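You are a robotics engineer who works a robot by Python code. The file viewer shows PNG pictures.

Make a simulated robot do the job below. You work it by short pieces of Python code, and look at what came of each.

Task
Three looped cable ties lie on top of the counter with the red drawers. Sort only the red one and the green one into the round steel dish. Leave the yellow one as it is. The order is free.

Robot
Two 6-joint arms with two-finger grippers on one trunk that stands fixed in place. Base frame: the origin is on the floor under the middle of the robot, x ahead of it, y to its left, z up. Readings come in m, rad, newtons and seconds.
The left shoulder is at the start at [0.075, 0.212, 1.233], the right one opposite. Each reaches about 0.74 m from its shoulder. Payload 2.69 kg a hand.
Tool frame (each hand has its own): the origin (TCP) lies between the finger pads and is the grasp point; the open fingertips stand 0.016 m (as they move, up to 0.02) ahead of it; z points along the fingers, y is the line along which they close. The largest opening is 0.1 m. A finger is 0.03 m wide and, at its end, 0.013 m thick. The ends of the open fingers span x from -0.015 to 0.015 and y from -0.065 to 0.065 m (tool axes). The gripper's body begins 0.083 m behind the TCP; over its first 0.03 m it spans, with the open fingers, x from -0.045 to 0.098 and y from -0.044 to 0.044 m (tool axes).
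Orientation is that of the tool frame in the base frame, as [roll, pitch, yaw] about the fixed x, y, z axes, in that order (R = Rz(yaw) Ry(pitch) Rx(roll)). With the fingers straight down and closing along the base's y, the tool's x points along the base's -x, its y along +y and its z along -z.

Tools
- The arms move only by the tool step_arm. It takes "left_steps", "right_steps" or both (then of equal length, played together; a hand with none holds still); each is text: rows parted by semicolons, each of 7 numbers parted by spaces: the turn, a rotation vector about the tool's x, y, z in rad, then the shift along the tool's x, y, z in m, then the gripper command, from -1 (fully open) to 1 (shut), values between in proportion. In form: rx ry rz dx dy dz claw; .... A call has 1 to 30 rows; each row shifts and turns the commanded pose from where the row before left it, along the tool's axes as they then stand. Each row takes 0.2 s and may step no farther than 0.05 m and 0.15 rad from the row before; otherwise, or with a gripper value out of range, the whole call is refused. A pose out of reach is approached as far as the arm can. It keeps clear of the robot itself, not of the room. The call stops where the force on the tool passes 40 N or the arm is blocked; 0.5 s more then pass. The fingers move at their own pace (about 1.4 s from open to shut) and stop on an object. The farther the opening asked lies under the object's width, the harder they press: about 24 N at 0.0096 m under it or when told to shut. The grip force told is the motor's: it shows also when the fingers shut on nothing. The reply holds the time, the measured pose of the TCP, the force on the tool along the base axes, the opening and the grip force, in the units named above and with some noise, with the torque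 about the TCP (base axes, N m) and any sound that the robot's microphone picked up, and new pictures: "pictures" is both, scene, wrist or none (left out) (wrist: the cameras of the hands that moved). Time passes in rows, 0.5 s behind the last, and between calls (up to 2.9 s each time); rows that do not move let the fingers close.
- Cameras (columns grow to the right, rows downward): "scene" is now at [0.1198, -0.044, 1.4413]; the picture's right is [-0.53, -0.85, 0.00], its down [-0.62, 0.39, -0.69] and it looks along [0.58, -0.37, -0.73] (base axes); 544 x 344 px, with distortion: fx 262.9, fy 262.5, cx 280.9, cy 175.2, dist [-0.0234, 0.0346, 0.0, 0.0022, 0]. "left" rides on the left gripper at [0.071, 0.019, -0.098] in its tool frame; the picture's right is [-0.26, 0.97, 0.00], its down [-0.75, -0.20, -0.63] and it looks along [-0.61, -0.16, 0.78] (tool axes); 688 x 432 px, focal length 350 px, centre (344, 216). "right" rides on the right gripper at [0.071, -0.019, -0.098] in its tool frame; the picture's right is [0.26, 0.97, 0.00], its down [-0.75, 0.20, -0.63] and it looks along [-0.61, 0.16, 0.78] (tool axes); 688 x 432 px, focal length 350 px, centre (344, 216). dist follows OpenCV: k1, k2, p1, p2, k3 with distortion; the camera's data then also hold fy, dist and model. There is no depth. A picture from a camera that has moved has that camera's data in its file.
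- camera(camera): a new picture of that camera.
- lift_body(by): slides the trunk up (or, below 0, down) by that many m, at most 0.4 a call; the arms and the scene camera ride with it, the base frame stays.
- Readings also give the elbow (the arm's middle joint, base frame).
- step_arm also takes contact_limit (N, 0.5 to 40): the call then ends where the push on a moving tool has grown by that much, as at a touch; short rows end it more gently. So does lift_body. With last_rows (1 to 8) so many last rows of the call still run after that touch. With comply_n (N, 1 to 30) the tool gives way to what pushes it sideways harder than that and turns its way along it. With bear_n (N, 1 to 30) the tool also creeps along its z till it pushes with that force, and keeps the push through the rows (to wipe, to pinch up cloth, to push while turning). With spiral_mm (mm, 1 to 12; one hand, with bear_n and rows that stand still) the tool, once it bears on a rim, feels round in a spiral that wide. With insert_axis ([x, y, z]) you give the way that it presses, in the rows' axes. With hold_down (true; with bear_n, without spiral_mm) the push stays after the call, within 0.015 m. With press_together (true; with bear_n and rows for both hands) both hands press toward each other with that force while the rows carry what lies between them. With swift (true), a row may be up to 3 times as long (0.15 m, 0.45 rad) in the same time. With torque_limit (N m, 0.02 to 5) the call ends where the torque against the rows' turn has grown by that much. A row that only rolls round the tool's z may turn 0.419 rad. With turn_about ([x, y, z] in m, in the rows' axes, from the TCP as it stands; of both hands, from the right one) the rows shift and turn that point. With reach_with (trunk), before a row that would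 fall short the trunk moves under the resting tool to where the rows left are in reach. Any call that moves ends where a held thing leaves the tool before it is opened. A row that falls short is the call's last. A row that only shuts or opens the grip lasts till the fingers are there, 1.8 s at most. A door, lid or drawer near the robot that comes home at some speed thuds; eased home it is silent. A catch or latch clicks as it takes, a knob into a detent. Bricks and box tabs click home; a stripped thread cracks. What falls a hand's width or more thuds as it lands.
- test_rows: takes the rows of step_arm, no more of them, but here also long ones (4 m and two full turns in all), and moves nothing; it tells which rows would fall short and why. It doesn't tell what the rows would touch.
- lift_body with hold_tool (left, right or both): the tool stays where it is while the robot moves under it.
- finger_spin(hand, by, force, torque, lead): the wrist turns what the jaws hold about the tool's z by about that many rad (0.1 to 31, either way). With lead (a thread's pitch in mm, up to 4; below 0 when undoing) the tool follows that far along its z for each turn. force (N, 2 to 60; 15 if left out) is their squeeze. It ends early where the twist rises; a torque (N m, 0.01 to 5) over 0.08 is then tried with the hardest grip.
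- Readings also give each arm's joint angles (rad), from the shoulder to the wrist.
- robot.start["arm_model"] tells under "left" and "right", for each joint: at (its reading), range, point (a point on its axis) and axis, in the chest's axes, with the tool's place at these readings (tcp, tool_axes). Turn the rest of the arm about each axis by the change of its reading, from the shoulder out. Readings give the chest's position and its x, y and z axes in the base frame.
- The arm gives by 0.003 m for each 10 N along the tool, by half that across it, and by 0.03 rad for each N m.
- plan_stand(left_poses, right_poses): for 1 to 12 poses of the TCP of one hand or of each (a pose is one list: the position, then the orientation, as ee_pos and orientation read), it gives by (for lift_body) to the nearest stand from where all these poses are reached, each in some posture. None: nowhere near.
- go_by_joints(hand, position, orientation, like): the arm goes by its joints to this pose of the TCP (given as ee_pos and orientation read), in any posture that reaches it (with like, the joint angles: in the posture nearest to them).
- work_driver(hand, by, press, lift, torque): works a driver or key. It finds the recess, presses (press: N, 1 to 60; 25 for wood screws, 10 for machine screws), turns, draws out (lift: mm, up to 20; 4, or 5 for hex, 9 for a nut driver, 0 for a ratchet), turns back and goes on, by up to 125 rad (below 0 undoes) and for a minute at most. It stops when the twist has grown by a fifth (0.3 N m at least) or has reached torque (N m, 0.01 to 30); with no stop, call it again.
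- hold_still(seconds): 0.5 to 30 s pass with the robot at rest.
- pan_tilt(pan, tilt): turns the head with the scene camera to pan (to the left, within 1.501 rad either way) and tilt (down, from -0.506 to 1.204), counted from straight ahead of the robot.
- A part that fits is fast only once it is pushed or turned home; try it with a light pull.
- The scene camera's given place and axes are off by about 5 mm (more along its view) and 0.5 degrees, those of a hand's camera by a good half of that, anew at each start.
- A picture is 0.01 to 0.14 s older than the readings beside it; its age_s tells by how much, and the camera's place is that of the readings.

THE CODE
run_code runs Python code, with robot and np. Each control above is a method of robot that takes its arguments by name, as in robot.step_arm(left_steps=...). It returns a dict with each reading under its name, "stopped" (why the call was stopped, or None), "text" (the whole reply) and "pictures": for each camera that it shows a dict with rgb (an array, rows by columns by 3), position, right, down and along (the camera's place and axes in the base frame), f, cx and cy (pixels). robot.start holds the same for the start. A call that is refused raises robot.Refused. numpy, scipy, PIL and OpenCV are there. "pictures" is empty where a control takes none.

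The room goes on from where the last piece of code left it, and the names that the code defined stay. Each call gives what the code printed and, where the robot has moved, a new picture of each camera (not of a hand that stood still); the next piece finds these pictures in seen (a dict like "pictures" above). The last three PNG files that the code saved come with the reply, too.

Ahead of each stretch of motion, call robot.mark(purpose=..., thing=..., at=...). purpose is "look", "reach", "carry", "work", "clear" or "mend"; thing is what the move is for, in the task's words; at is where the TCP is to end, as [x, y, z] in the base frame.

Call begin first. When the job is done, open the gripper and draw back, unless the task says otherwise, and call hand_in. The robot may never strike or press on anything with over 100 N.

Request:
begin()

```text
The code runs in /workdir/runs/start0.
t: 0.0
left_ee_pos: [0.2707, 0.2882, 1.2221]
left_orientation: [3.141, 0.0, 3.14]
left_wrist_force: [-0.3, -0.2, 0.9]
left_ft_torque: [0.04, -0.01, -0.01]
left_grip_width: 0.1
left_grasp_force: 0.0
left_joint angles: [0.241, 2.344, 0.0, 2.059, -0.77, 1.45, -2.726]
left_elbow: [0.0686, 0.417, 1.4372]
right_ee_pos: [0.1745, -0.2706, 1.2226]
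right_orientation: [-3.142, -0.002, -3.141]
right_wrist_force: [0.0, -0.2, 0.5]
right_ft_torque: [-0.04, -0.06, 0.03]
right_grip_width: 0.1001
right_grasp_force: 0.2
right_joint angles: [0.895, 1.773, 0.0, 2.381, -0.726, 1.922, -1.983]
right_elbow: [0.1218, -0.485, 1.3277]
trunk travel left (down, up): [-0.79, 0.15]
chest position: [0.0006, 0.0003, 1.232]
chest axes: [[1.0, 0.0, -0.0001], [0.0, 1.0, 0.0], [0.0001, 0.0, 1.0]]
head pan, tilt: [-0.562, 0.815]
at 0 s; pictures: scene, right, left
```

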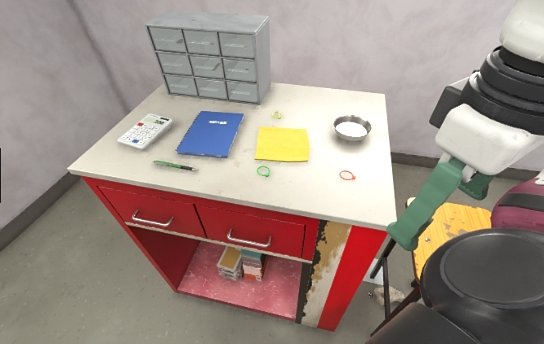

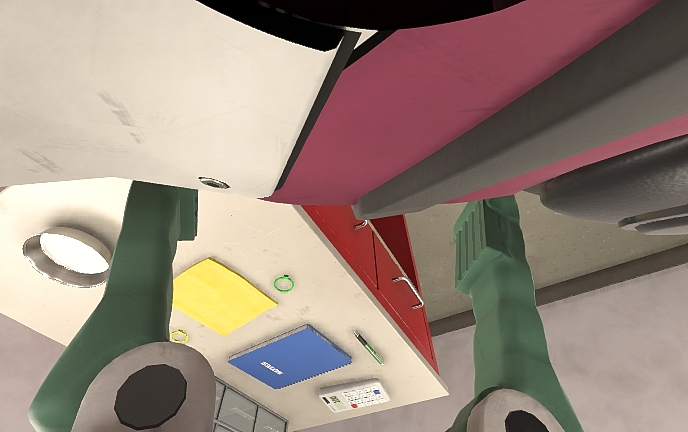

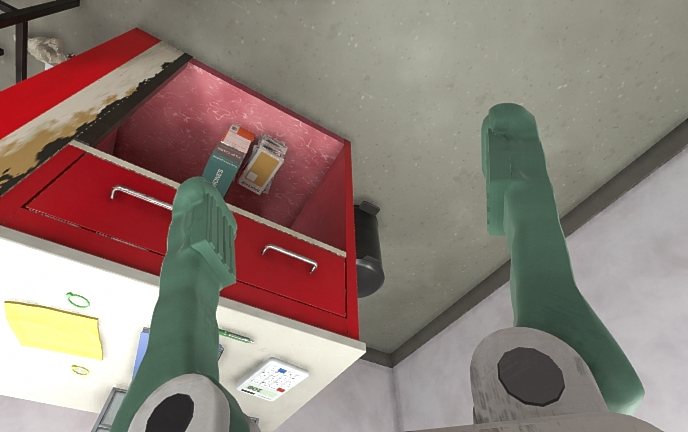

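```python
from PIL import Image
import cv2
S=robot.start
print(S.keys())
for k,p in S['pictures'].items():
    print(k,{a:(b if a!='rgb' else b.shape) for a,b in p.items()})
print(S['arm_model'])
P0=S['pictures']
im=Image.fromarray(P0['scene']['rgb']).crop((220,80,420,240)).resize((1200,960),Image.BICUBIC);im.save('a.png')
Image.fromarray(P0['right']['rgb']).crop((0,170,460,432)).resize((1380,786),Image.BICUBIC).save('b.png')
Image.fromarray(P0['left']['rgb']).crop((0,220,380,432)).resize((1520,848),Image.BICUBIC).save('c.png')
```

```text
dict_keys(['stopped', 'text', 't', 'left_ee_pos', 'left_orientation', 'left_wrist_force', 'left_ft_torque', 'left_grip_width', 'left_grasp_force', 'left_joint angles', 'left_elbow', 'right_ee_pos', 'right_orientation', 'right_wrist_force', 'right_ft_torque', 'right_grip_width', 'right_grasp_force', 'right_joint angles', 'right_elbow', 'trunk travel left (down, up)', 'chest position', 'chest axes', 'head pan, tilt', 'pictures', 'arm_model'])
scene {'position': array([ 0.1198, -0.044 ,  1.4413]), 'right': array([-0.5333, -0.8459,  0.    ]), 'down': array([-0.6152,  0.3878, -0.6864]), 'along': array([ 0.5806, -0.3661, -0.7272]), 'f': 262.9, 'cx': 280.9, 'cy': 175.2, 'fy': 262.5, 'dist': array([-0.0234,  0.0346,  0.    ,  0.0022,  0.    ]), 'model': 'radial', 'age_s': 0.026, 'rgb': (344, 544, 3)}
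right {'position': array([ 0.1038, -0.2891,  1.3192]), 'right': array([-2.583e-01,  9.661e-01, -6.000e-04]), 'down': array([0.7515, 0.2013, 0.6283]), 'along': array([ 0.6071,  0.1617, -0.778 ]), 'f': 350.5, 'cx': 344.0, 'cy': 216.0, 'age_s': 0.046, 'rgb': (432, 688, 3)}
left {'position': array([0.2003, 0.3067, 1.3204]), 'right': array([ 2.571e-01,  9.664e-01, -3.000e-04]), 'down': array([ 0.75  , -0.1994,  0.6308]), 'along': array([ 0.6095, -0.1623, -0.776 ]), 'f': 350.5, 'cx': 344.0, 'cy': 216.0, 'age_s': 0.052, 'rgb': (432, 688, 3)}
{'left': {'at': [0.24173, 2.34433, 0.0, 2.06001, -0.76934, 1.45002, -2.72638], 'range': [[-1.15192, 2.96706], [-0.40143, 2.56563], [0.0, 0.0], [0.03491, 2.51327], [-2.86234, 2.86234], [-2.00713, 2.00713], [-3.00197, 3.00197]], 'point': [[0.0699, 0.148, 0.0001], [0.0745, 0.2121, 0.0006], [0.065, 0.2742, 0.0598], [0.0698, 0.4171, 0.2042], [0.1481, 0.4035, 0.2148], [0.2705, 0.2873, 0.1955], [0.2705, 0.2873, 0.1405]], 'axis': [[0.0, -0.9553, -0.2955], [0.9709, -0.0707, 0.2287], [0.0, 0.0, 0.0], [0.213, 0.691, -0.6907], [-0.9084, 0.4005, 0.1205], [0.4034, 0.915, -0.0001], [0.0, 0.0001, 1.0]], 'slides': [False, False, False, False, False, False, False], 'tcp': [0.2705, 0.2873, -0.0095], 'tool_axes': [[-1.0, 0.0, 0.0], [0.0, 1.0, -0.0001], [0.0, -0.0001, -1.0]]}, 'right': {'at': [0.89483, 1.77273, 0.0, 2.38115, -0.72623, 1.92091, -1.98287], 'range': [[-1.15192, 2.96706], [-0.40143, 2.56563], [0.0, 0.0], [0.03491, 2.51327], [-2.86234, 2.86234], [-2.00713, 2.00713], [-3.00197, 3.00197]], 'point': [[0.0699, -0.148, 0.0001], [0.0847, -0.2101, 0.0069], [0.0913, -0.2937, 0.0272], [0.1239, -0.4825, 0.0951], [0.1662, -0.4314, 0.1403], [0.1741, -0.2709, 0.1952], [0.1742, -0.2709, 0.1402]], 'axis': [[0.0, -0.9553, 0.2955], [-0.6256, -0.2306, -0.7453], [0.0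, 0.0, 0.0], [-0.7764, 0.0904, 0.6237], [0.3758, 0.8609, 0.343], [-0.9165, 0.4001, -0.0002], [0.0002, 0.0, -1.0]], 'slides': [False, False, False, False, False, False, False], 'tcp': [0.1742, -0.2709, -0.0098], 'tool_axes': [[-1.0, -0.0004, -0.0002], [-0.0004, 1.0, 0.0], [0.0002, 0.0, -1.0]]}}
at 0 s; pictures: a.png, b.png, c.png
```

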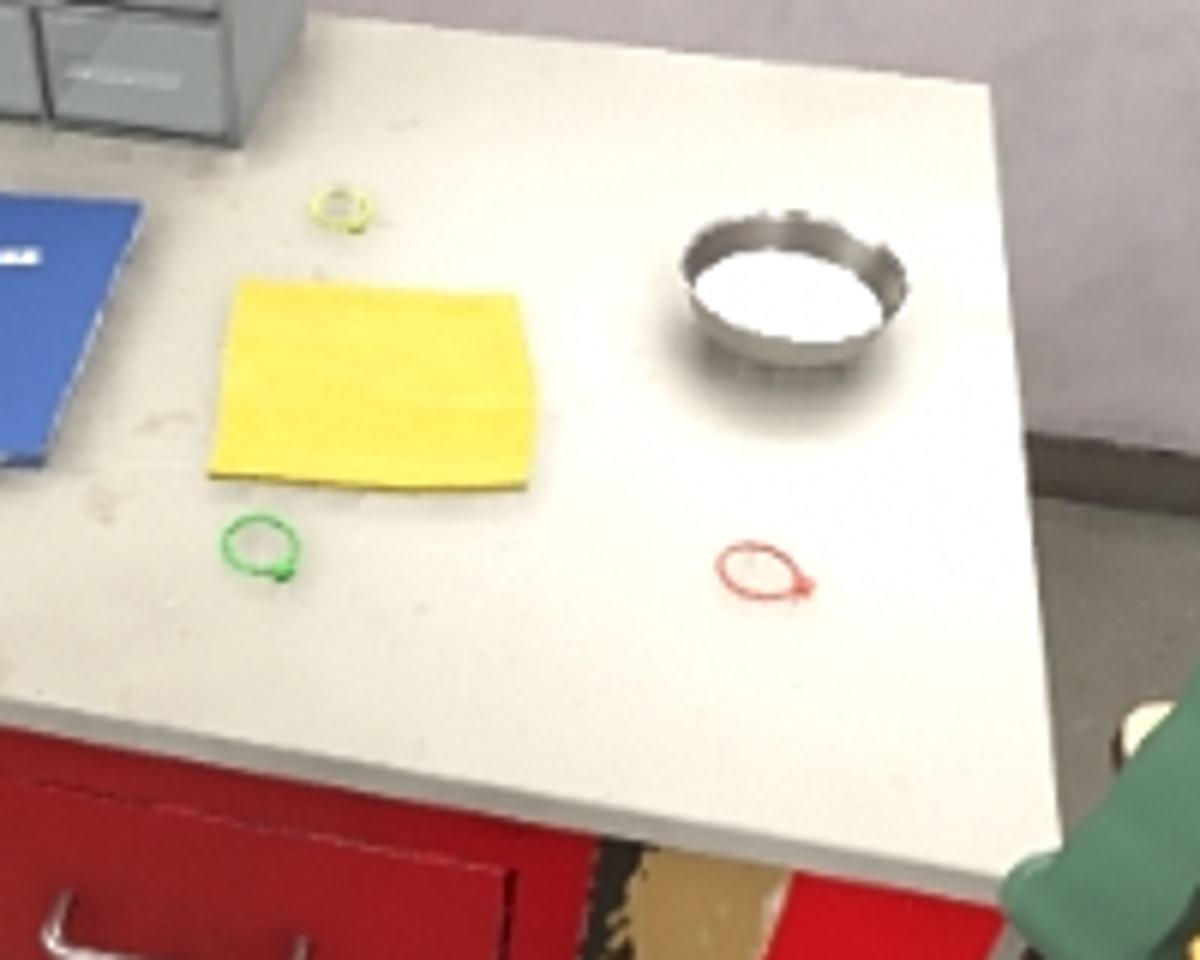

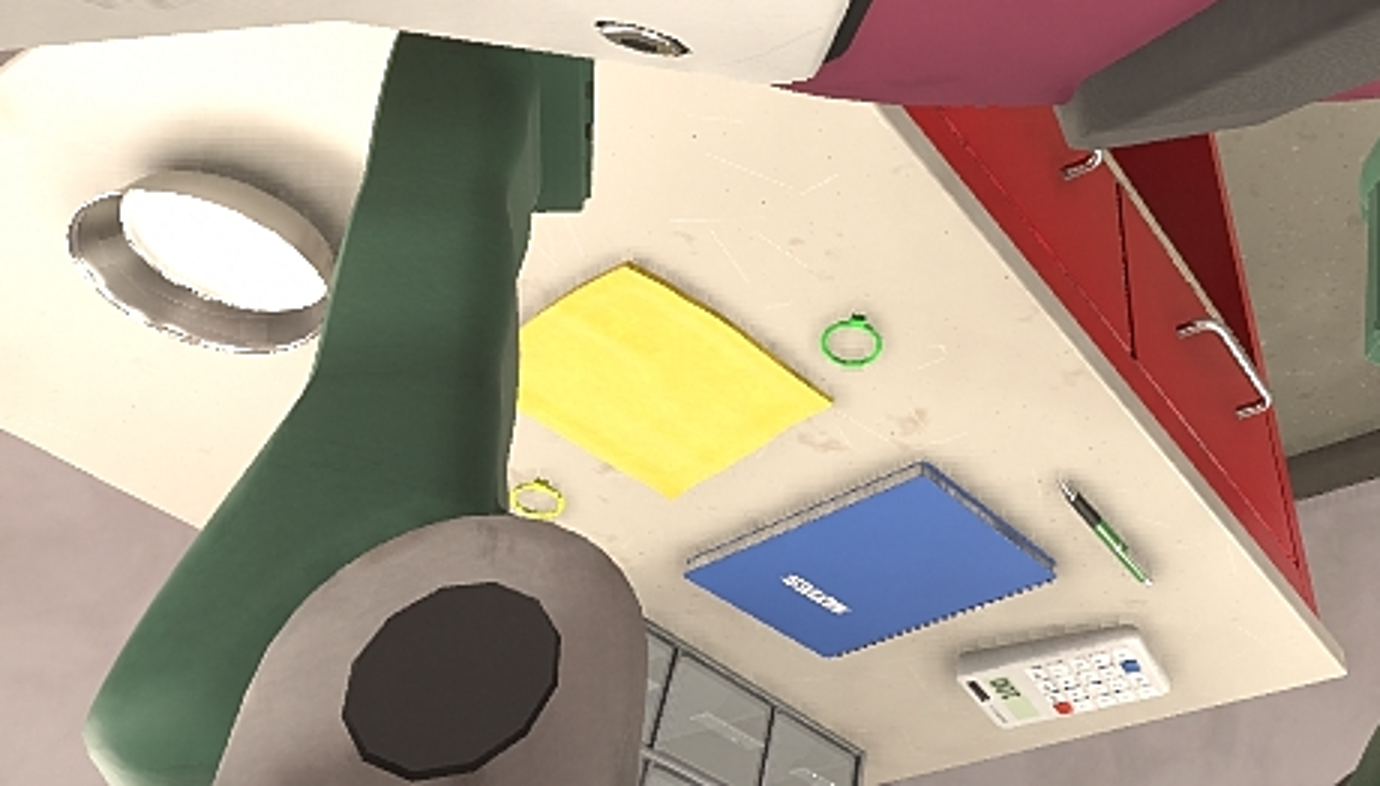

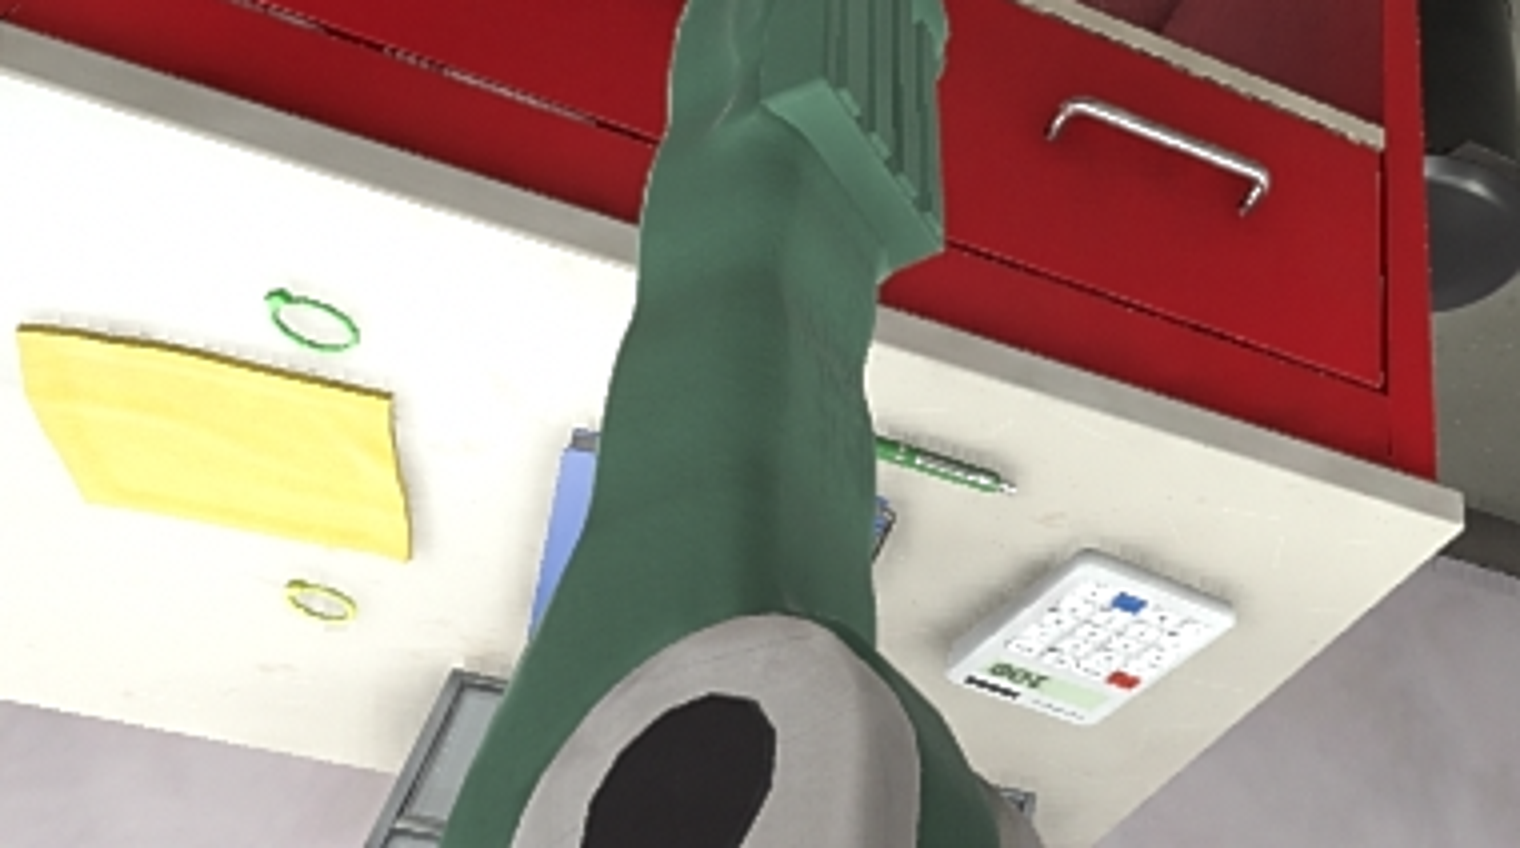

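```python
from scipy.spatial.transform import Rotation as Rot
def ray(p,u,v):
    fx=p['f'];fy=p.get('fy',fx)
    if 'dist' in p and p['dist'] is not None:
        K=np.array([[fx,0,p['cx']],[0,fy,p['cy']],[0,0,1]])
        x,y=cv2.undistortPoints(np.array([[[u,v]]],float),K,np.array(p['dist'],float))[0,0]
    else: x=(u-p['cx'])/fx;y=(v-p['cy'])/fy
    d=np.array(p['along'])+x*np.array(p['right'])+y*np.array(p['down'])
    return np.array(p['position']),d/np.linalg.norm(d)
def tri(rs):
    A=np.zeros((3,3));b=np.zeros(3)
    for o,d in rs:
        M=np.eye(3)-np.outer(d,d);A+=M;b+=M@o
    x=np.linalg.solve(A,b)
    return x,[round(float(np.linalg.norm(np.cross(x-o,d))),4) for o,d in rs]
def onz(p,u,v,z):
    o,d=ray(p,u,v);return o+d*(z-o[2])/d[2]
def proj(p,X):
    d=np.array(X)-p['position'];x=d@p['right']/(d@p['along']);y=d@p['down']/(d@p['along'])
    if 'dist' in p:
        k1,k2,p1,p2,k3=p['dist'];r2=x*x+y*y;s=1+k1*r2+k2*r2*r2
        x,y=x*s+2*p1*x*y+p2*(r2+2*x*x),y*s+p1*(r2+2*y*y)+2*p2*x*y
    return np.array([p['cx']+p['f']*x,p['cy']+p.get('fy',p['f'])*y])
sa=lambda u,v:(220+u/6-.5,80+v/6-.5)
rb=lambda u,v:(u/3-.5,170+v/3-.5)
lc=lambda u,v:(u/4-.5,220+v/4-.5)
pts={'green':((260,545),(852,343),(315,323)),'yellow':((340,208),(537,499),(322,602)),
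'cloth near-left':((209,475),(833,402),(392,396)),'cloth far-left':((241,280),(677,498),(410,558)),'cloth near right':((527,488),(628,263),(19,327))}
for k,(a,b,c) in pts.items():
    rs=[ray(P0['scene'],*sa(*a)),ray(P0['right'],*rb(*b)),ray(P0['left'],*lc(*c))]
    print(k,tri(rs),tri(rs[1:])[0])
print(tri([ray(P0['scene'],67.5,169),ray(P0['right'],*rb(1345,672)),ray(P0['left'],*lc(1463,524))]))
```

```text
green (array([ 0.563371  , -0.2680137 ,  0.93923308]), [0.0025, 0.0019, 0.0007]) [ 0.5640729  -0.26945091  0.93951528]
yellow (array([ 0.77032583, -0.43917026,  0.93856536]), [0.0038, 0.0024, 0.0016]) [ 0.77076081 -0.44173411  0.93860883]
cloth near-left (array([ 0.6160462 , -0.27048949,  0.94026848]), [0.0031, 0.0024, 0.0009]) [ 0.61725817 -0.27215824  0.94067475]
cloth far-left (array([ 0.73463862, -0.35280745,  0.94446373]), [0.0016, 0.0011, 0.0005]) [ 0.73537228 -0.35366391  0.94469578]
cloth near right (array([ 0.5281503 , -0.38815002,  0.94237429]), [0.0025, 0.0013, 0.0014]) [ 0.52929101 -0.38929429  0.94276862]
(array([0.86588247, 0.17713948, 0.93092628]), [0.0072, 0.0058, 0.0018])
at 0 s; pictures: none, as the robot has not moved
```

```python
np.set_printoptions(precision=4,suppress=True)
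Z=0.939
sc=P0['scene']
for n,q in {'red c':(758,571),'red head':(803,587),'red l':(718,563),'red top':(752,542),'red bot':(765,599),'green c':(260,545),'green head':(283,573),'g l':(222,543),'g r':(299,547),'corner near':(1062,880),'corner far':(989,85),'edge':(0,693)}.items():
    print(n,onz(sc,*sa(*q),Z))
for n,q in {'green c':(852,343),'head':(859,318),'l':(823,343),'r':(881,343),'b':(852,366)}.items():
    print('R',n,onz(P0['right'],*rb(*q),Z))
# dish rim
for z in (0.955,0.965,0.975,0.985):
    a=np.array([onz(sc,*sa(*q),z)[:2] for q in [(680,270),(700,230),(780,209),(850,227),(908,285),(885,325),(820,343),(740,330),(700,303)]])
    b=np.array([onz(P0['right'],*rb(*q),z)[:2] for q in [(68,235),(90,200),(150,192),(230,215),(300,263),(300,345),(250,354),(170,337),(100,290)]])
    out=[]
    for w in (a,b):
        s=np.linalg.lstsq(np.c_[2*w,np.ones(len(w))],(w**2).sum(1),rcond=None)[0]
        out.append((s[:2],round(np.sqrt(s[2]+s[0]**2+s[1]**2),4)))
    print(z,out)
def topview(p,c,half,z,n=800):
    # up = +x, left = +y
    g=np.linspace(half,-half,n)
    X,Y=np.meshgrid(c[0]+g,c[1]+g,indexing='ij')
    W=np.stack([X,Y,np.full_like(X,z)],-1).reshape(-1,3)
    uv=proj(p,W).astype(np.float32)
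    return cv2.remap(p['rgb'],uv[0].reshape(n,n),uv[1].reshape(n,n),cv2.INTER_CUBIC)
Image.fromarray(topview(sc,(0.55,-0.45),0.3,Z,1000)).save('a.png')
```

```text
red c [ 0.4313 -0.4425  0.939 ]
red head [ 0.4137 -0.4525  0.939 ]
red l [ 0.4444 -0.4308  0.939 ]
red top [ 0.4463 -0.4523  0.939 ]
red bot [ 0.4171 -0.4337  0.939 ]
green c [ 0.5618 -0.2655  0.939 ]
green head [ 0.5414 -0.2656  0.939 ]
g l [ 0.5719 -0.2518  0.939 ]
g r [ 0.5514 -0.2796  0.939 ]
corner near [ 0.2519 -0.4308  0.939 ]
corner far [ 0.6696 -0.8458  0.939 ]
edge [ 0.5447 -0.1334  0.939 ]
R green c [ 0.5656 -0.2695  0.939 ]
R head [ 0.5442 -0.269   0.939 ]
R l [ 0.5697 -0.2849  0.939 ]
R r [ 0.5614 -0.254   0.939 ]
R b [ 0.5852 -0.2664  0.939 ]
0.955 [(array([ 0.5725, -0.5888]), np.float64(0.0579)), (array([ 0.5819, -0.5922]), np.float64(0.0572))]
0.965 [(array([ 0.5632, -0.5776]), np.float64(0.0567)), (array([ 0.5687, -0.5838]), np.float64(0.0556))]
0.975 [(array([ 0.5539, -0.5664]), np.float64(0.0555)), (array([ 0.5556, -0.5755]), np.float64(0.054))]
0.985 [(array([ 0.5446, -0.5552]), np.float64(0.0544)), (array([ 0.5425, -0.5672]), np.float64(0.0525))]
at 0 s; pictures: a.png
```

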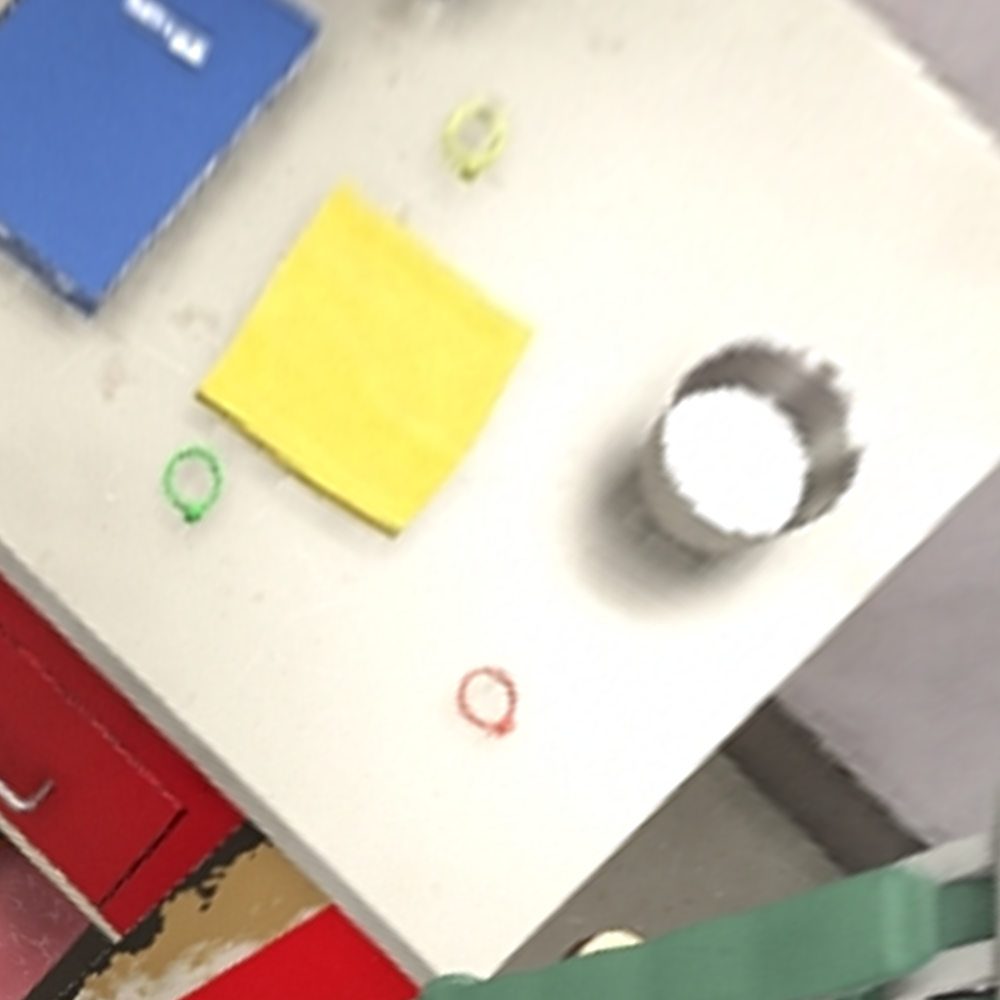

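```python
R0=np.diag([-1.,1,-1])
def Rg(yaw,tilt=0,az=0):
    # fingers down, yawed; then lean the fingertips toward azimuth az
    a=np.radians(az);ax=np.array([np.sin(a),-np.cos(a),0])
    return Rot.from_rotvec(ax*np.radians(tilt)).as_matrix()@Rot.from_euler('z',yaw,degrees=True).as_matrix()@R0
def eul(R): return list(Rot.from_matrix(R).as_euler('xyz'))
def pose(r): return np.array(r['right_ee_pos']),Rot.from_euler('xyz',r['right_orientation']).as_matrix()
def claw(w): return float(np.clip(1-2*w/0.1,-1,1))
def rows_from(p,R,seq):
    out=[]
    for q,Q,w in seq:
        rv=Rot.from_matrix(R.T@Q).as_rotvec();d=R.T@(np.array(q)-p)
        out.append(' '.join('%.5f'%x for x in (*rv,*d,claw(w))));p,R=np.array(q),Q
    return '; '.join(out)
p,R=pose(S)
print(Rg(0,20,-37)[:,2])
for yaw in (29,0,-37):
  for tilt in (10,15,20,25,30):
    t=robot.test_rows(right_steps=rows_from(p,R,[((0.433,-0.446,1.03),Rg(25),.06),((0.433,-0.446,0.957),Rg(25),.06),((0.433,-0.446,1.03),Rg(25),.06),((0.553,-0.57,1.03),Rg(yaw,tilt,-37),.06),((0.553,-0.57,0.97),Rg(yaw,tilt,-37),.06),((0.553,-0.57,1.03),Rg(yaw,tilt,-37),.06),((0.564,-0.269,1.03),Rg(0),.06),((0.564,-0.269,0.957),Rg(0),.06)]))
    print(yaw,tilt,t['text'])
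Image.fromarray(P0['left']['rgb']).crop((140,80,580,320)).resize((1540,840),Image.BICUBIC).save('c.png')
```

```text
[ 0.2731 -0.2058 -0.9397]
29 10 right hand would fall short: row 1, 2, 3, 4, 5, 6, 7, 8 (row 1: joint 5 at its end (1 is at the shoulder); short by 0.351 m and 0.419 rad; another posture of the arm reaches the last pose; with reach_with the robot looks for a place from which the rows are in reach)
29 15 right hand would fall short: row 1, 2, 3, 4, 5, 6, 7, 8 (row 1: joint 5 at its end (1 is at the shoulder); short by 0.351 m and 0.419 rad; another posture of the arm reaches the last pose; with reach_with the robot looks for a place from which the rows are in reach)
29 20 right hand would fall short: row 1, 2, 3, 4, 5, 6, 7, 8 (row 1: joint 5 at its end (1 is at the shoulder); short by 0.351 m and 0.419 rad; another posture of the arm reaches the last pose; with reach_with the robot looks for a place from which the rows are in reach)
29 25 right hand would fall short: row 1, 2, 3, 4, 5, 6, 7, 8 (row 1: joint 5 at its end (1 is at the shoulder); short by 0.351 m and 0.419 rad; another posture of the arm reaches the last pose; with reach_with the robot looks for a place from which the rows are in reach)
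29 30 right hand would fall short: row 1, 2, 3, 4, 5, 6, 7, 8 (row 1: joint 5 at its end (1 is at the shoulder); short by 0.351 m and 0.419 rad; another posture of the arm reaches the last pose; with reach_with the robot looks for a place from which the rows are in reach)
0 10 right hand would fall short: row 1, 2, 3, 4, 5, 6, 7, 8 (row 1: joint 5 at its end (1 is at the shoulder); short by 0.351 m and 0.419 rad; another posture of the arm reaches the last pose; with reach_with the robot looks for a place from which the rows are in reach)
0 15 right hand would fall short: row 1, 2, 3, 4, 5, 6, 7, 8 (row 1: joint 5 at its end (1 is at the shoulder); short by 0.351 m and 0.419 rad; another posture of the arm reaches the last pose; with reach_with the robot looks for a place from which the rows are in reach)
0 20 right hand would fall short: row 1, 2, 3, 4, 5, 6, 7, 8 (row 1: joint 5 at its end (1 is at the shoulder); short by 0.351 m and 0.419 rad; another posture of the arm reaches the last pose; with reach_with the robot looks for a place from which the rows are in reach)
0 25 right hand would fall short: row 1, 2, 3, 4, 5, 6, 7, 8 (row 1: joint 5 at its end (1 is at the shoulder); short by 0.351 m and 0.419 rad; another posture of the arm reaches the last pose; with reach_with the robot looks for a place from which the rows are in reach)
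0 30 right hand would fall short: row 1, 2, 3, 4, 5, 6, 7, 8 (row 1: joint 5 at its end (1 is at the shoulder); short by 0.351 m and 0.419 rad; another posture of the arm reaches the last pose; with reach_with the robot looks for a place from which the rows are in reach)
-37 10 right hand would fall short: row 1, 2, 3, 4, 5, 6, 7, 8 (row 1: joint 5 at its end (1 is at the shoulder); short by 0.351 m and 0.419 rad; another posture of the arm reaches the last pose; with reach_with the robot looks for a place from which the rows are in reach)
-37 15 right hand would fall short: row 1, 2, 3, 4, 5, 6, 7, 8 (row 1: joint 5 at its end (1 is at the shoulder); short by 0.351 m and 0.419 rad; another posture of the arm reaches the last pose; with reach_with the robot looks for a place from which the rows are in reach)
-37 20 right hand would fall short: row 1, 2, 3, 4, 5, 6, 7, 8 (row 1: joint 5 at its end (1 is at the shoulder); short by 0.351 m and 0.419 rad; another posture of the arm reaches the last pose; with reach_with the robot looks for a place from which the rows are in reach)
-37 25 right hand would fall short: row 1, 2, 3, 4, 5, 6, 7, 8 (row 1: joint 5 at its end (1 is at the shoulder); short by 0.351 m and 0.419 rad; another posture of the arm reaches the last pose; with reach_with the robot looks for a place from which the rows are in reach)
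-37 30 right hand would fall short: row 1, 2, 3, 4, 7, 8 (row 1: joint 5 at its end (1 is at the shoulder); short by 0.351 m and 0.419 rad; another posture of the arm reaches the last pose; with reach_with the robot looks for a place from which the rows are in reach)
at 0 s; pictures: scene, c.png
```

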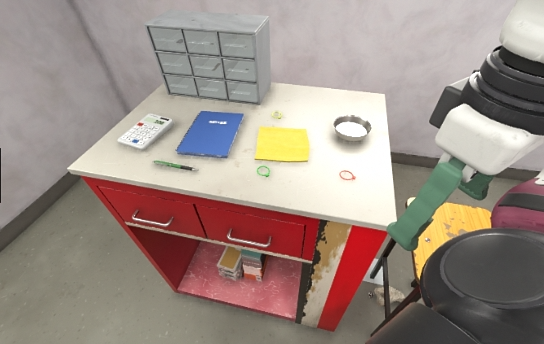

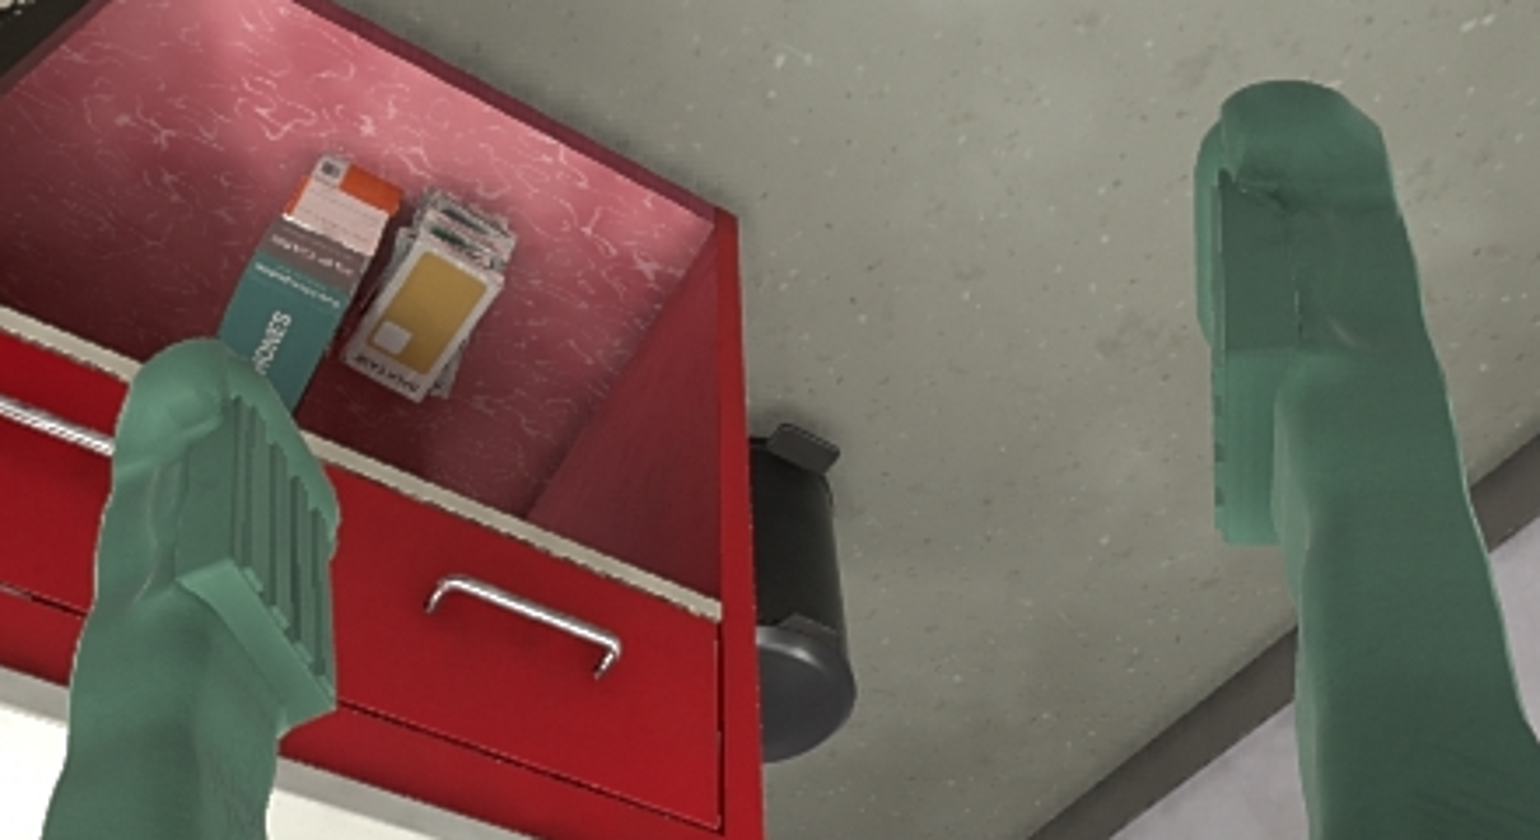

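```python
from scipy.optimize import least_squares
M=S['arm_model']['right'];AT=np.array(M['at']);RNG=np.array(M['range']);PT=np.array(M['point']);AX=np.array(M['axis'])
IDX=[0,1,3,4,5,6]
CH=np.array(S['chest position'])
def fk(q,ch=CH,full=False):
    R=np.eye(3);t=np.zeros(3);js=[]
    for i in IDX:
        js.append(R@PT[i]+t+ch)
        Ri=Rot.from_rotvec(AX[i]/np.linalg.norm(AX[i])*(q[i]-AT[i])).as_matrix()
        t=t+R@(PT[i]-Ri@PT[i]);R=R@Ri
    out=(R@np.array(M['tcp'])+t+ch,R@np.array(M['tool_axes']).T)
    return out+(np.array(js),) if full else out
def ik(p,R,q0,ch=CH,lim=False):
    def f(x):
        q=np.zeros(7);q[IDX]=x;a,B=fk(q,ch)
        return np.r_[a-p,0.3*Rot.from_matrix(B.T@R).as_rotvec()]
    x0=np.array(q0)[IDX]
    s=least_squares(f,np.clip(x0,RNG[IDX,0]+1e-4,RNG[IDX,1]-1e-4),bounds=(RNG[IDX,0],RNG[IDX,1])) if lim else least_squares(f,x0,method='lm')
    q=np.zeros(7);q[IDX]=s.x
    return q,np.linalg.norm(s.fun)
q0=np.array(S['right_joint angles'])
q=q0
for s in np.linspace(0,1,11):
    q,e=ik(p+(np.array((0.433,-0.446,1.03))-p)*s,Rg(25*s),q);print(round(s,1),q,round(e,4),fk(q,full=True)[2][2])
rng=np.random.default_rng(0)
for name,P,Q in [('red',(0.433,-0.446,0.957),Rg(25)),('green',(0.564,-0.269,0.957),Rg(0)),('dish0',(0.553,-0.57,0.97),Rg(0)),('dish15',(0.553,-0.57,0.97),Rg(0,15,-37)),('dish25',(0.553,-0.57,0.97),Rg(0,25,-37))]:
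    sols=[]
    for k in range(25):
        q,e=ik(np.array(P),Q,rng.uniform(RNG[:,0],RNG[:,1]),lim=True)
        if e<1e-3 and not any(np.abs(q-x).max()<.05 for x in sols): sols.append(q)
    print(name)
    for x in sols: print('  ',x,fk(x,full=True)[2][2])
```

```text
0.0 [ 0.8964  1.7736  0.      2.3806 -0.7243  1.9215 -1.9824] 0.0 [ 0.1243 -0.4822  1.3273]
0.1 [ 0.8464  1.6016  0.      2.3378 -0.8687  2.0323 -1.9993] 0.0066 [ 0.1602 -0.4838  1.2914]
0.2 [ 0.6387  1.7007  0.      2.2562 -1.0279  1.9384 -2.2923] 0.0119 [ 0.1329 -0.4884  1.2977]
0.3 [ 0.4545  1.7711  0.      2.1653 -1.1391  1.8259 -2.5346] 0.0119 [ 0.1161 -0.4889  1.3054]
0.4 [ 0.2978  1.8153  0.      2.0706 -1.212   1.7134 -2.7395] 0.0071 [ 0.107  -0.4882  1.3109]
0.5 [ 0.2886  1.697   0.      1.9758 -1.3348  1.7699 -2.8627] 0.0 [ 0.1164 -0.4942  1.2784]
0.6 [ 0.3723  1.4985  0.      1.8613 -1.514   1.9251 -2.9785] 0.0 [ 0.1411 -0.4934  1.2289]
0.7 [ 0.4151  1.3768  0.      1.7361 -1.668   1.9884 -3.1391] 0.0 [ 0.1583 -0.487   1.1998]
0.8 [ 0.4577  1.2794  0.      1.6003 -1.8166  2.0141 -3.3144] 0.0 [ 0.1744 -0.4784  1.1786]
0.9 [ 0.5076  1.1956  0.      1.4516 -1.9612  2.0115 -3.4958] 0.0 [ 0.1912 -0.4682  1.1634]
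1.0 [ 0.5691  1.1213  0.      1.2845 -2.1013  1.9826 -3.6791] 0.0 [ 0.2095 -0.4566  1.1536]
red
   [ 0.4576  1.0219  0.      1.2477 -2.1875  1.8319  2.5601] [ 0.1989 -0.4466  1.1166]
green
   [ 0.9203  0.253   0.      1.0997  0.2982 -1.9919  0.1637] [ 0.3309 -0.2417  1.0899]
dish0
dish15
dish25
   [ 0.7516  0.7924  0.      0.896   0.4828 -1.3808 -0.2539] [ 0.2766 -0.3895  1.1181]
   [ 0.7995  0.9799  0.      0.5506 -2.468   1.2114  2.5774] [ 0.2637 -0.4232  1.1608]
at 0 s; pictures: none, as the robot has not moved
```

```python
for dz in (0,0.04,0.08,0.12,0.15):
    ch=CH+[0,0,dz];print('dz',dz)
    for name,P,Q in [('red',(0.433,-0.446,0.957),Rg(-151)),('red up',(0.433,-0.446,1.03),Rg(-151)),('green',(0.564,-0.269,0.957),Rg(-180)),('green up',(0.564,-0.269,1.02),Rg(-180)),('dish20',(0.553,-0.57,0.97),Rg(-180,20,-37)),('dish25',(0.553,-0.57,0.97),Rg(-180,25,-37)),('dish30',(0.553,-0.57,0.97),Rg(-180,30,-37))]:
        q,e=ik(np.array(P),Q,[0.6,0.8,0,1.0,-2.4,1.7,-0.3],ch)
        print('  ',name,q,round(e,4))
```

```text
dz 0
   red [ 0.4574  1.0221  0.      1.2479 -2.1873  1.8318 -0.6513] 0.0
   red up [ 0.5689  1.1215  0.      1.2846 -2.1011  1.9825 -0.6073] 0.0
   green [ 0.9389  0.4944  0.      0.8933 -2.7116  1.8645 -0.0389] 0.0
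   green up [ 1.029   0.5416  0.      0.9514 -2.6766  2.0151 -0.0137] 0.0
   dish20 [ 0.9982  0.9628  0.      0.2077 -2.5342  1.1668 -0.7107] 0.0
   dish25 [ 0.7991  0.98    0.      0.5512 -2.4678  1.2115 -0.564 ] 0.0
   dish30 [ 0.6868  0.9924  0.      0.7296 -2.4483  1.1753 -0.4702] 0.0
dz 0.04
   red [ 0.4181  0.9591  0.      1.1963 -2.2464  1.7466 -0.6904] 0.0
   red up [ 0.5013  1.0702  0.      1.2732 -2.1433  1.8998 -0.6266] 0.0
   green [ 0.9032  0.4633  0.      0.8117 -2.7367  1.7476 -0.0637] 0.0
   green up [ 0.9676  0.512   0.      0.9234 -2.6976  1.9237 -0.0276] 0.0
   dish20 [ 0.9968  0.9197  0.      0.0622 -2.5124  1.0134 -0.7673] 0.0055
   dish25 [ 0.8055  0.9273  0.      0.4043 -2.4714  1.0725 -0.6222] 0.0
   dish30 [ 0.6765  0.9365  0.      0.6205 -2.46    1.0545 -0.5119] 0.0
dz 0.08
   red [ 0.3944  0.8937  0.      1.1193 -2.3071  1.6545 -0.7387] 0.0
   red up [ 0.4494  1.0113  0.      1.2405 -2.1973  1.8172 -0.6574] 0.0
   green [ 0.8917  0.4323  0.      0.6795 -2.76    1.6057 -0.0968] 0.0
   green up [ 0.9214  0.4812  0.      0.8636 -2.7222  1.8172 -0.0486] 0.0
   dish20 [ 0.9266  0.8788  0.      0.0553 -2.4704  0.9217 -0.7742] 0.0147
   dish25 [ 0.9102  0.8687  0.      0.0517 -2.4471  0.8341 -0.7858] 0.0027
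   dish30 [ 0.708   0.8762  0.      0.4274 -2.4571  0.8975 -0.5987] 0.0
dz 0.12
   red [ 0.3877  0.828   0.      1.0114 -2.3648  1.5507 -0.7963] 0.0
   red up [ 0.4128  0.9478  0.      1.1848 -2.257   1.7311 -0.6982] 0.0
   green [ 0.9286  0.4021  0.      0.4408 -2.7765  1.4091 -0.1487] 0.0
   green up [ 0.8947  0.45    0.      0.7632 -2.747   1.6911 -0.0765] 0.0
   dish20 [ 0.8609  0.8369  0.      0.049  -2.4308  0.8301 -0.7832] 0.0265
   dish25 [ 0.8439  0.8252  0.      0.045  -2.4046  0.7397 -0.7983] 0.0153
   dish30 [ 0.8244  0.8111  0.      0.0399 -2.3707  0.6422 -0.8203] 0.005
dz 0.15
   red [ 0.3963  0.7797  0.      0.9044 -2.4035  1.4616 -0.847 ] 0.0
   red up [ 0.3956  0.8986  0.      1.126  -2.3026  1.6617 -0.7347] 0.0
   green [ 1.0173  0.381   0.      0.1201 -2.7709  1.1776 -0.218 ] 0.0047
   green up [ 0.8933  0.4269  0.      0.6486 -2.7636  1.577  -0.1038] 0.0
   dish20 [ 0.8147  0.8053  0.      0.0446 -2.4023  0.7625 -0.7917] 0.037
   dish25 [ 0.7974  0.7925  0.      0.0402 -2.3732  0.6708 -0.8102] 0.0265
   dish30 [ 0.778   0.7771  0.      0.0343 -2.3345  0.5719 -0.8378] 0.017
at 0 s; pictures: none, as the robot has not moved
```

```python
def ease(n):
    t=np.arange(1,n+1)/n
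    return 0.25*t+0.75*(0.5-0.5*np.cos(np.pi*t))
def jpath(r,P,Q,w0,w1,n,seed=None):
    p,R=pose(r);ch=np.array(r['chest position'])
    qa,_=ik(p,R,r['right_joint angles'],ch);qb,e=ik(np.array(P),Q,qa if seed is None else seed,ch)
    print(qa,qb,e)
    return [(*fk(qa+(qb-qa)*s,ch),w0+(w1-w0)*s) for s in ease(n)]
def check(r,seq,show=True):
    p,R=pose(r);q=np.array(r['right_joint angles']);ch=np.array(r['chest position'])
    rows=rows_from(p,R,seq)
    for a,B,w in seq:
        q,e=ik(np.array(a),B,q,ch)
        if show: print(np.array(a),B[:,2],round(np.linalg.norm(a-p),3),round(Rot.from_matrix(R.T@B).magnitude(),3),np.round(q,2),round(e,4))
        p,R=np.array(a),B
    print(robot.test_rows(right_steps=rows)['text'])
    return rows
seq=jpath(S,(0.434,-0.446,1.005),Rg(-151),0.1,0.056,22,seed=[0.55,1.1,0,1.28,-2.1,1.95,-0.6])
rows=check(S,seq)
```

```text
[ 0.8929  1.7764  0.      2.3795 -0.7243  1.9201 -1.9867] [ 0.5288  1.0878  0.      1.2754 -2.1301  1.9314 -0.6206] 2.381010447068008e-16
[ 0.181  -0.2705  1.2231] [ 0.0101  0.0116 -0.9999] 0.006 0.036 [ 0.89  1.77  0.    2.36 -0.75  1.92 -1.97] 0.0
[ 0.1907 -0.2705  1.2238] [ 0.0278  0.0277 -0.9992] 0.01 0.055 [ 0.88  1.75  0.    2.34 -0.78  1.92 -1.93] 0.0
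[ 0.2035 -0.2709  1.2246] [ 0.0506  0.0479 -0.9976] 0.013 0.074 [ 0.87  1.73  0.    2.3  -0.82  1.92 -1.89] 0.0
[ 0.2194 -0.2719  1.2253] [ 0.0775  0.0708 -0.9945] 0.016 0.092 [ 0.85  1.7   0.    2.26 -0.87  1.92 -1.84] 0.0
[ 0.2379 -0.2739  1.2256] [ 0.1074  0.0947 -0.9897] 0.019 0.11 [ 0.84  1.67  0.    2.22 -0.93  1.92 -1.78] 0.0
[ 0.2586 -0.2773  1.2251] [ 0.1388  0.1176 -0.9833] 0.021 0.126 [ 0.7   1.8   0.    2.16 -0.97  1.78 -1.84] 0.0
[ 0.2811 -0.2824  1.2235] [ 0.1702  0.1374 -0.9758] 0.023 0.142 [ 0.57  1.9   0.    2.1  -0.98  1.64 -1.85] 0.0
[ 0.3048 -0.2897  1.22  ] [ 0.1995  0.1523 -0.968 ] 0.025 0.155 [ 0.44  1.99  0.    2.04 -0.97  1.5  -1.83] 0.0
[ 0.3287 -0.2992  1.2142] [ 0.2249  0.1608 -0.961 ] 0.026 0.166 [ 0.29  2.08  0.    1.97 -0.94  1.36 -1.8 ] 0.0
[ 0.352  -0.3108  1.2056] [ 0.2444  0.1624 -0.956 ] 0.027 0.174 [ 0.15  2.15  0.    1.91 -0.89  1.23 -1.75] 0.0
[ 0.3739 -0.3243  1.1938] [ 0.2563  0.1569 -0.9538] 0.028 0.179 [-0.01  2.22  0.    1.84 -0.83  1.12 -1.69] 0.0
[ 0.3935 -0.3392  1.1789] [ 0.2591  0.1454 -0.9548] 0.029 0.181 [-0.16  2.29  0.    1.78 -0.75  1.01 -1.63] 0.0
[ 0.41   -0.3549  1.1611] [ 0.2523  0.1292 -0.959 ] 0.029 0.179 [-0.3   2.35  0.    1.71 -0.66  0.93 -1.58] 0.0
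[ 0.423  -0.3707  1.141 ] [ 0.236   0.11   -0.9655] 0.029 0.174 [-0.44  2.4   0.    1.65 -0.56  0.86 -1.52] 0.0
[ 0.4324 -0.3859  1.1194] [ 0.2113  0.0898 -0.9733] 0.028 0.165 [-0.58  2.45  0.    1.59 -0.47  0.82 -1.46] 0.0
[ 0.4383 -0.3999  1.0974] [ 0.1801  0.0699 -0.9812] 0.027 0.154 [-0.7   2.5   0.    1.54 -0.38  0.78 -1.4 ] 0.0
[ 0.4411 -0.4123  1.0759] [ 0.1448  0.0517 -0.9881] 0.025 0.139 [-0.81  2.54  0.    1.48 -0.3   0.77 -1.34] 0.0
[ 0.4415 -0.4228  1.056 ] [ 0.1082  0.0358 -0.9935] 0.023 0.123 [-0.91  2.58  0.    1.44 -0.23  0.76 -1.29] 0.0
[ 0.4402 -0.4314  1.0384] [ 0.0732  0.0227 -0.9971] 0.02 0.104 [-0.99  2.61  0.    1.39 -0.18  0.76 -1.24] 0.0
[ 0.4381 -0.4381  1.0238] [ 0.0422  0.0124 -0.999 ] 0.016 0.084 [-1.06  2.64  0.    1.36 -0.13  0.76 -1.19] 0.0
[ 0.4358 -0.4429  1.0125] [ 0.0173  0.0049 -0.9998] 0.012 0.064 [-1.11  2.66  0.    1.33 -0.11  0.77 -1.16] 0.0
[ 0.434 -0.446  1.005] [-0.  0. -1.] 0.008 0.042 [-1.15  2.67  0.    1.31 -0.09  0.77 -1.13] 0.0
right hand would fall short: row 18, 19, 20, 21, 22 (row 18: joint 2 at its end (1 is at the shoulder); short by 0.009 m and 0.052 rad; another posture of the arm reaches the last pose; with reach_with the robot looks for a place from which the rows are in reach)
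at 0 s; pictures: scene
```

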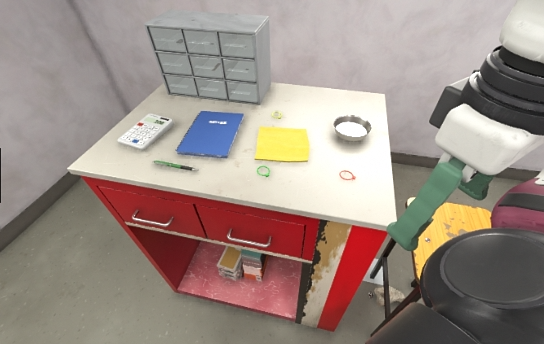

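```python
robot.mark(purpose='reach',thing='red cable tie',at=[0.434,-0.446,1.005])
r=robot.go_by_joints(hand='right',position=[0.434,-0.446,1.005],orientation=eul(Rg(-151)),like=[0.5288,1.0878,0,1.2754,-2.1301,1.9314,-0.6206])
print(r['text'])
```

```text
t: 2.2
left_ee_pos: [0.2708, 0.2882, 1.222]
left_orientation: [3.141, 0.0, 3.14]
left_wrist_force: [-0.5, 0.3, 1.2]
left_ft_torque: [0.05, -0.06, 0.0]
left_grip_width: 0.1
left_grasp_force: 0.1
left_joint angles: [0.241, 2.344, 0.0, 2.061, -0.771, 1.449, -2.726]
left_elbow: [0.0728, 0.4146, 1.4354]
right_ee_pos: [0.4341, -0.4467, 1.0045]
right_orientation: [-3.141, -0.003, 0.505]
right_wrist_force: [0.3, -0.4, 0.6]
right_ft_torque: [0.0, -0.01, 0.03]
right_grip_width: 0.1001
right_grasp_force: 0.1
right_joint angles: [0.527, 1.086, 0.0, 1.274, -2.131, 1.927, -0.623]
right_elbow: [0.2057, -0.4542, 1.1407]
trunk travel left (down, up): [-0.79, 0.15]
chest position: [0.0006, 0.0003, 1.2325]
chest axes: [[1.0, -0.0001, 0.0], [0.0001, 1.0, 0.0], [0.0, 0.0, 1.0]]
head pan, tilt: [-0.562, 0.815]
at 2 s; pictures: scene, right
```

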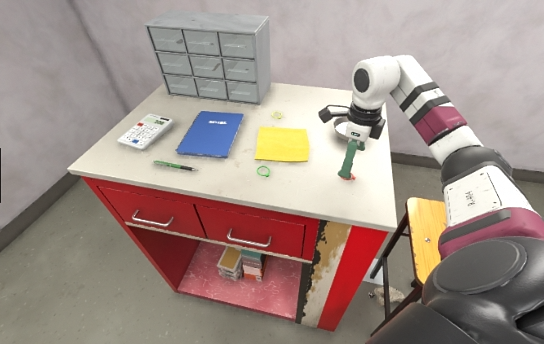

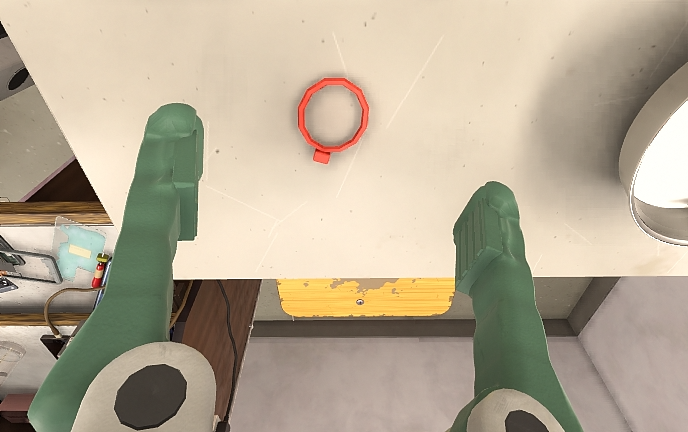

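```python
P1=dict(seen);w=P1['right']
Image.fromarray(w['rgb']).crop((273,60,393,180)).resize((960,960),Image.BICUBIC).save('a.png')
print(tri([ray(w,333,114.5),ray(sc,*sa(758,571))]))
for z in (0.935,0.939,0.943):
    print(z,[onz(w,*q,z)[:2] for q in [(333,114),(297.5,116),(369,114),(333,77),(333,152),(321.5,157)]])
for z in (0.965,0.97,0.975,0.98):
    print(z,[np.linalg.norm(onz(w,*q,z)[:2]-[0.555,-0.573]).round(4) for q in [(628,190),(636,220),(660,238),(686,244),(645,148),(686,103)]])
Image.fromarray(topview(w,(0.434,-0.446),0.04,0.94,800)).save('b.png')
```

```text
(array([ 0.4323, -0.4415,  0.938 ]), [0.0016, 0.0016])
0.935 [array([ 0.4324, -0.4407]), array([ 0.4193, -0.4287]), array([ 0.4449, -0.4536]), array([ 0.4456, -0.4285]), array([ 0.4168, -0.4552]), array([ 0.4103, -0.4528])]
0.939 [array([ 0.4337, -0.4397]), array([ 0.4209, -0.4279]), array([ 0.4459, -0.4523]), array([ 0.4466, -0.4277]), array([ 0.4185, -0.4538]), array([ 0.4121, -0.4514])]
0.943 [array([ 0.435 , -0.4386]), array([ 0.4225, -0.4271]), array([ 0.4469, -0.4509]), array([ 0.4475, -0.4269]), array([ 0.4202, -0.4524]), array([ 0.4139, -0.4501])]
0.965 [np.float64(0.0447), np.float64(0.0476), np.float64(0.0529), np.float64(0.0578), np.float64(0.0431), np.float64(0.0429)]
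0.97 [np.float64(0.0476), np.float64(0.0475), np.float64(0.0495), np.float64(0.0523), np.float64(0.048), np.float64(0.0482)]
0.975 [np.float64(0.0511), np.float64(0.0484), np.float64(0.0471), np.float64(0.0475), np.float64(0.053), np.float64(0.0535)]
0.98 [np.float64(0.055), np.float64(0.0501), np.float64(0.0459), np.float64(0.0438), np.float64(0.0581), np.float64(0.0588)]
at 2 s; pictures: a.png, b.png
```

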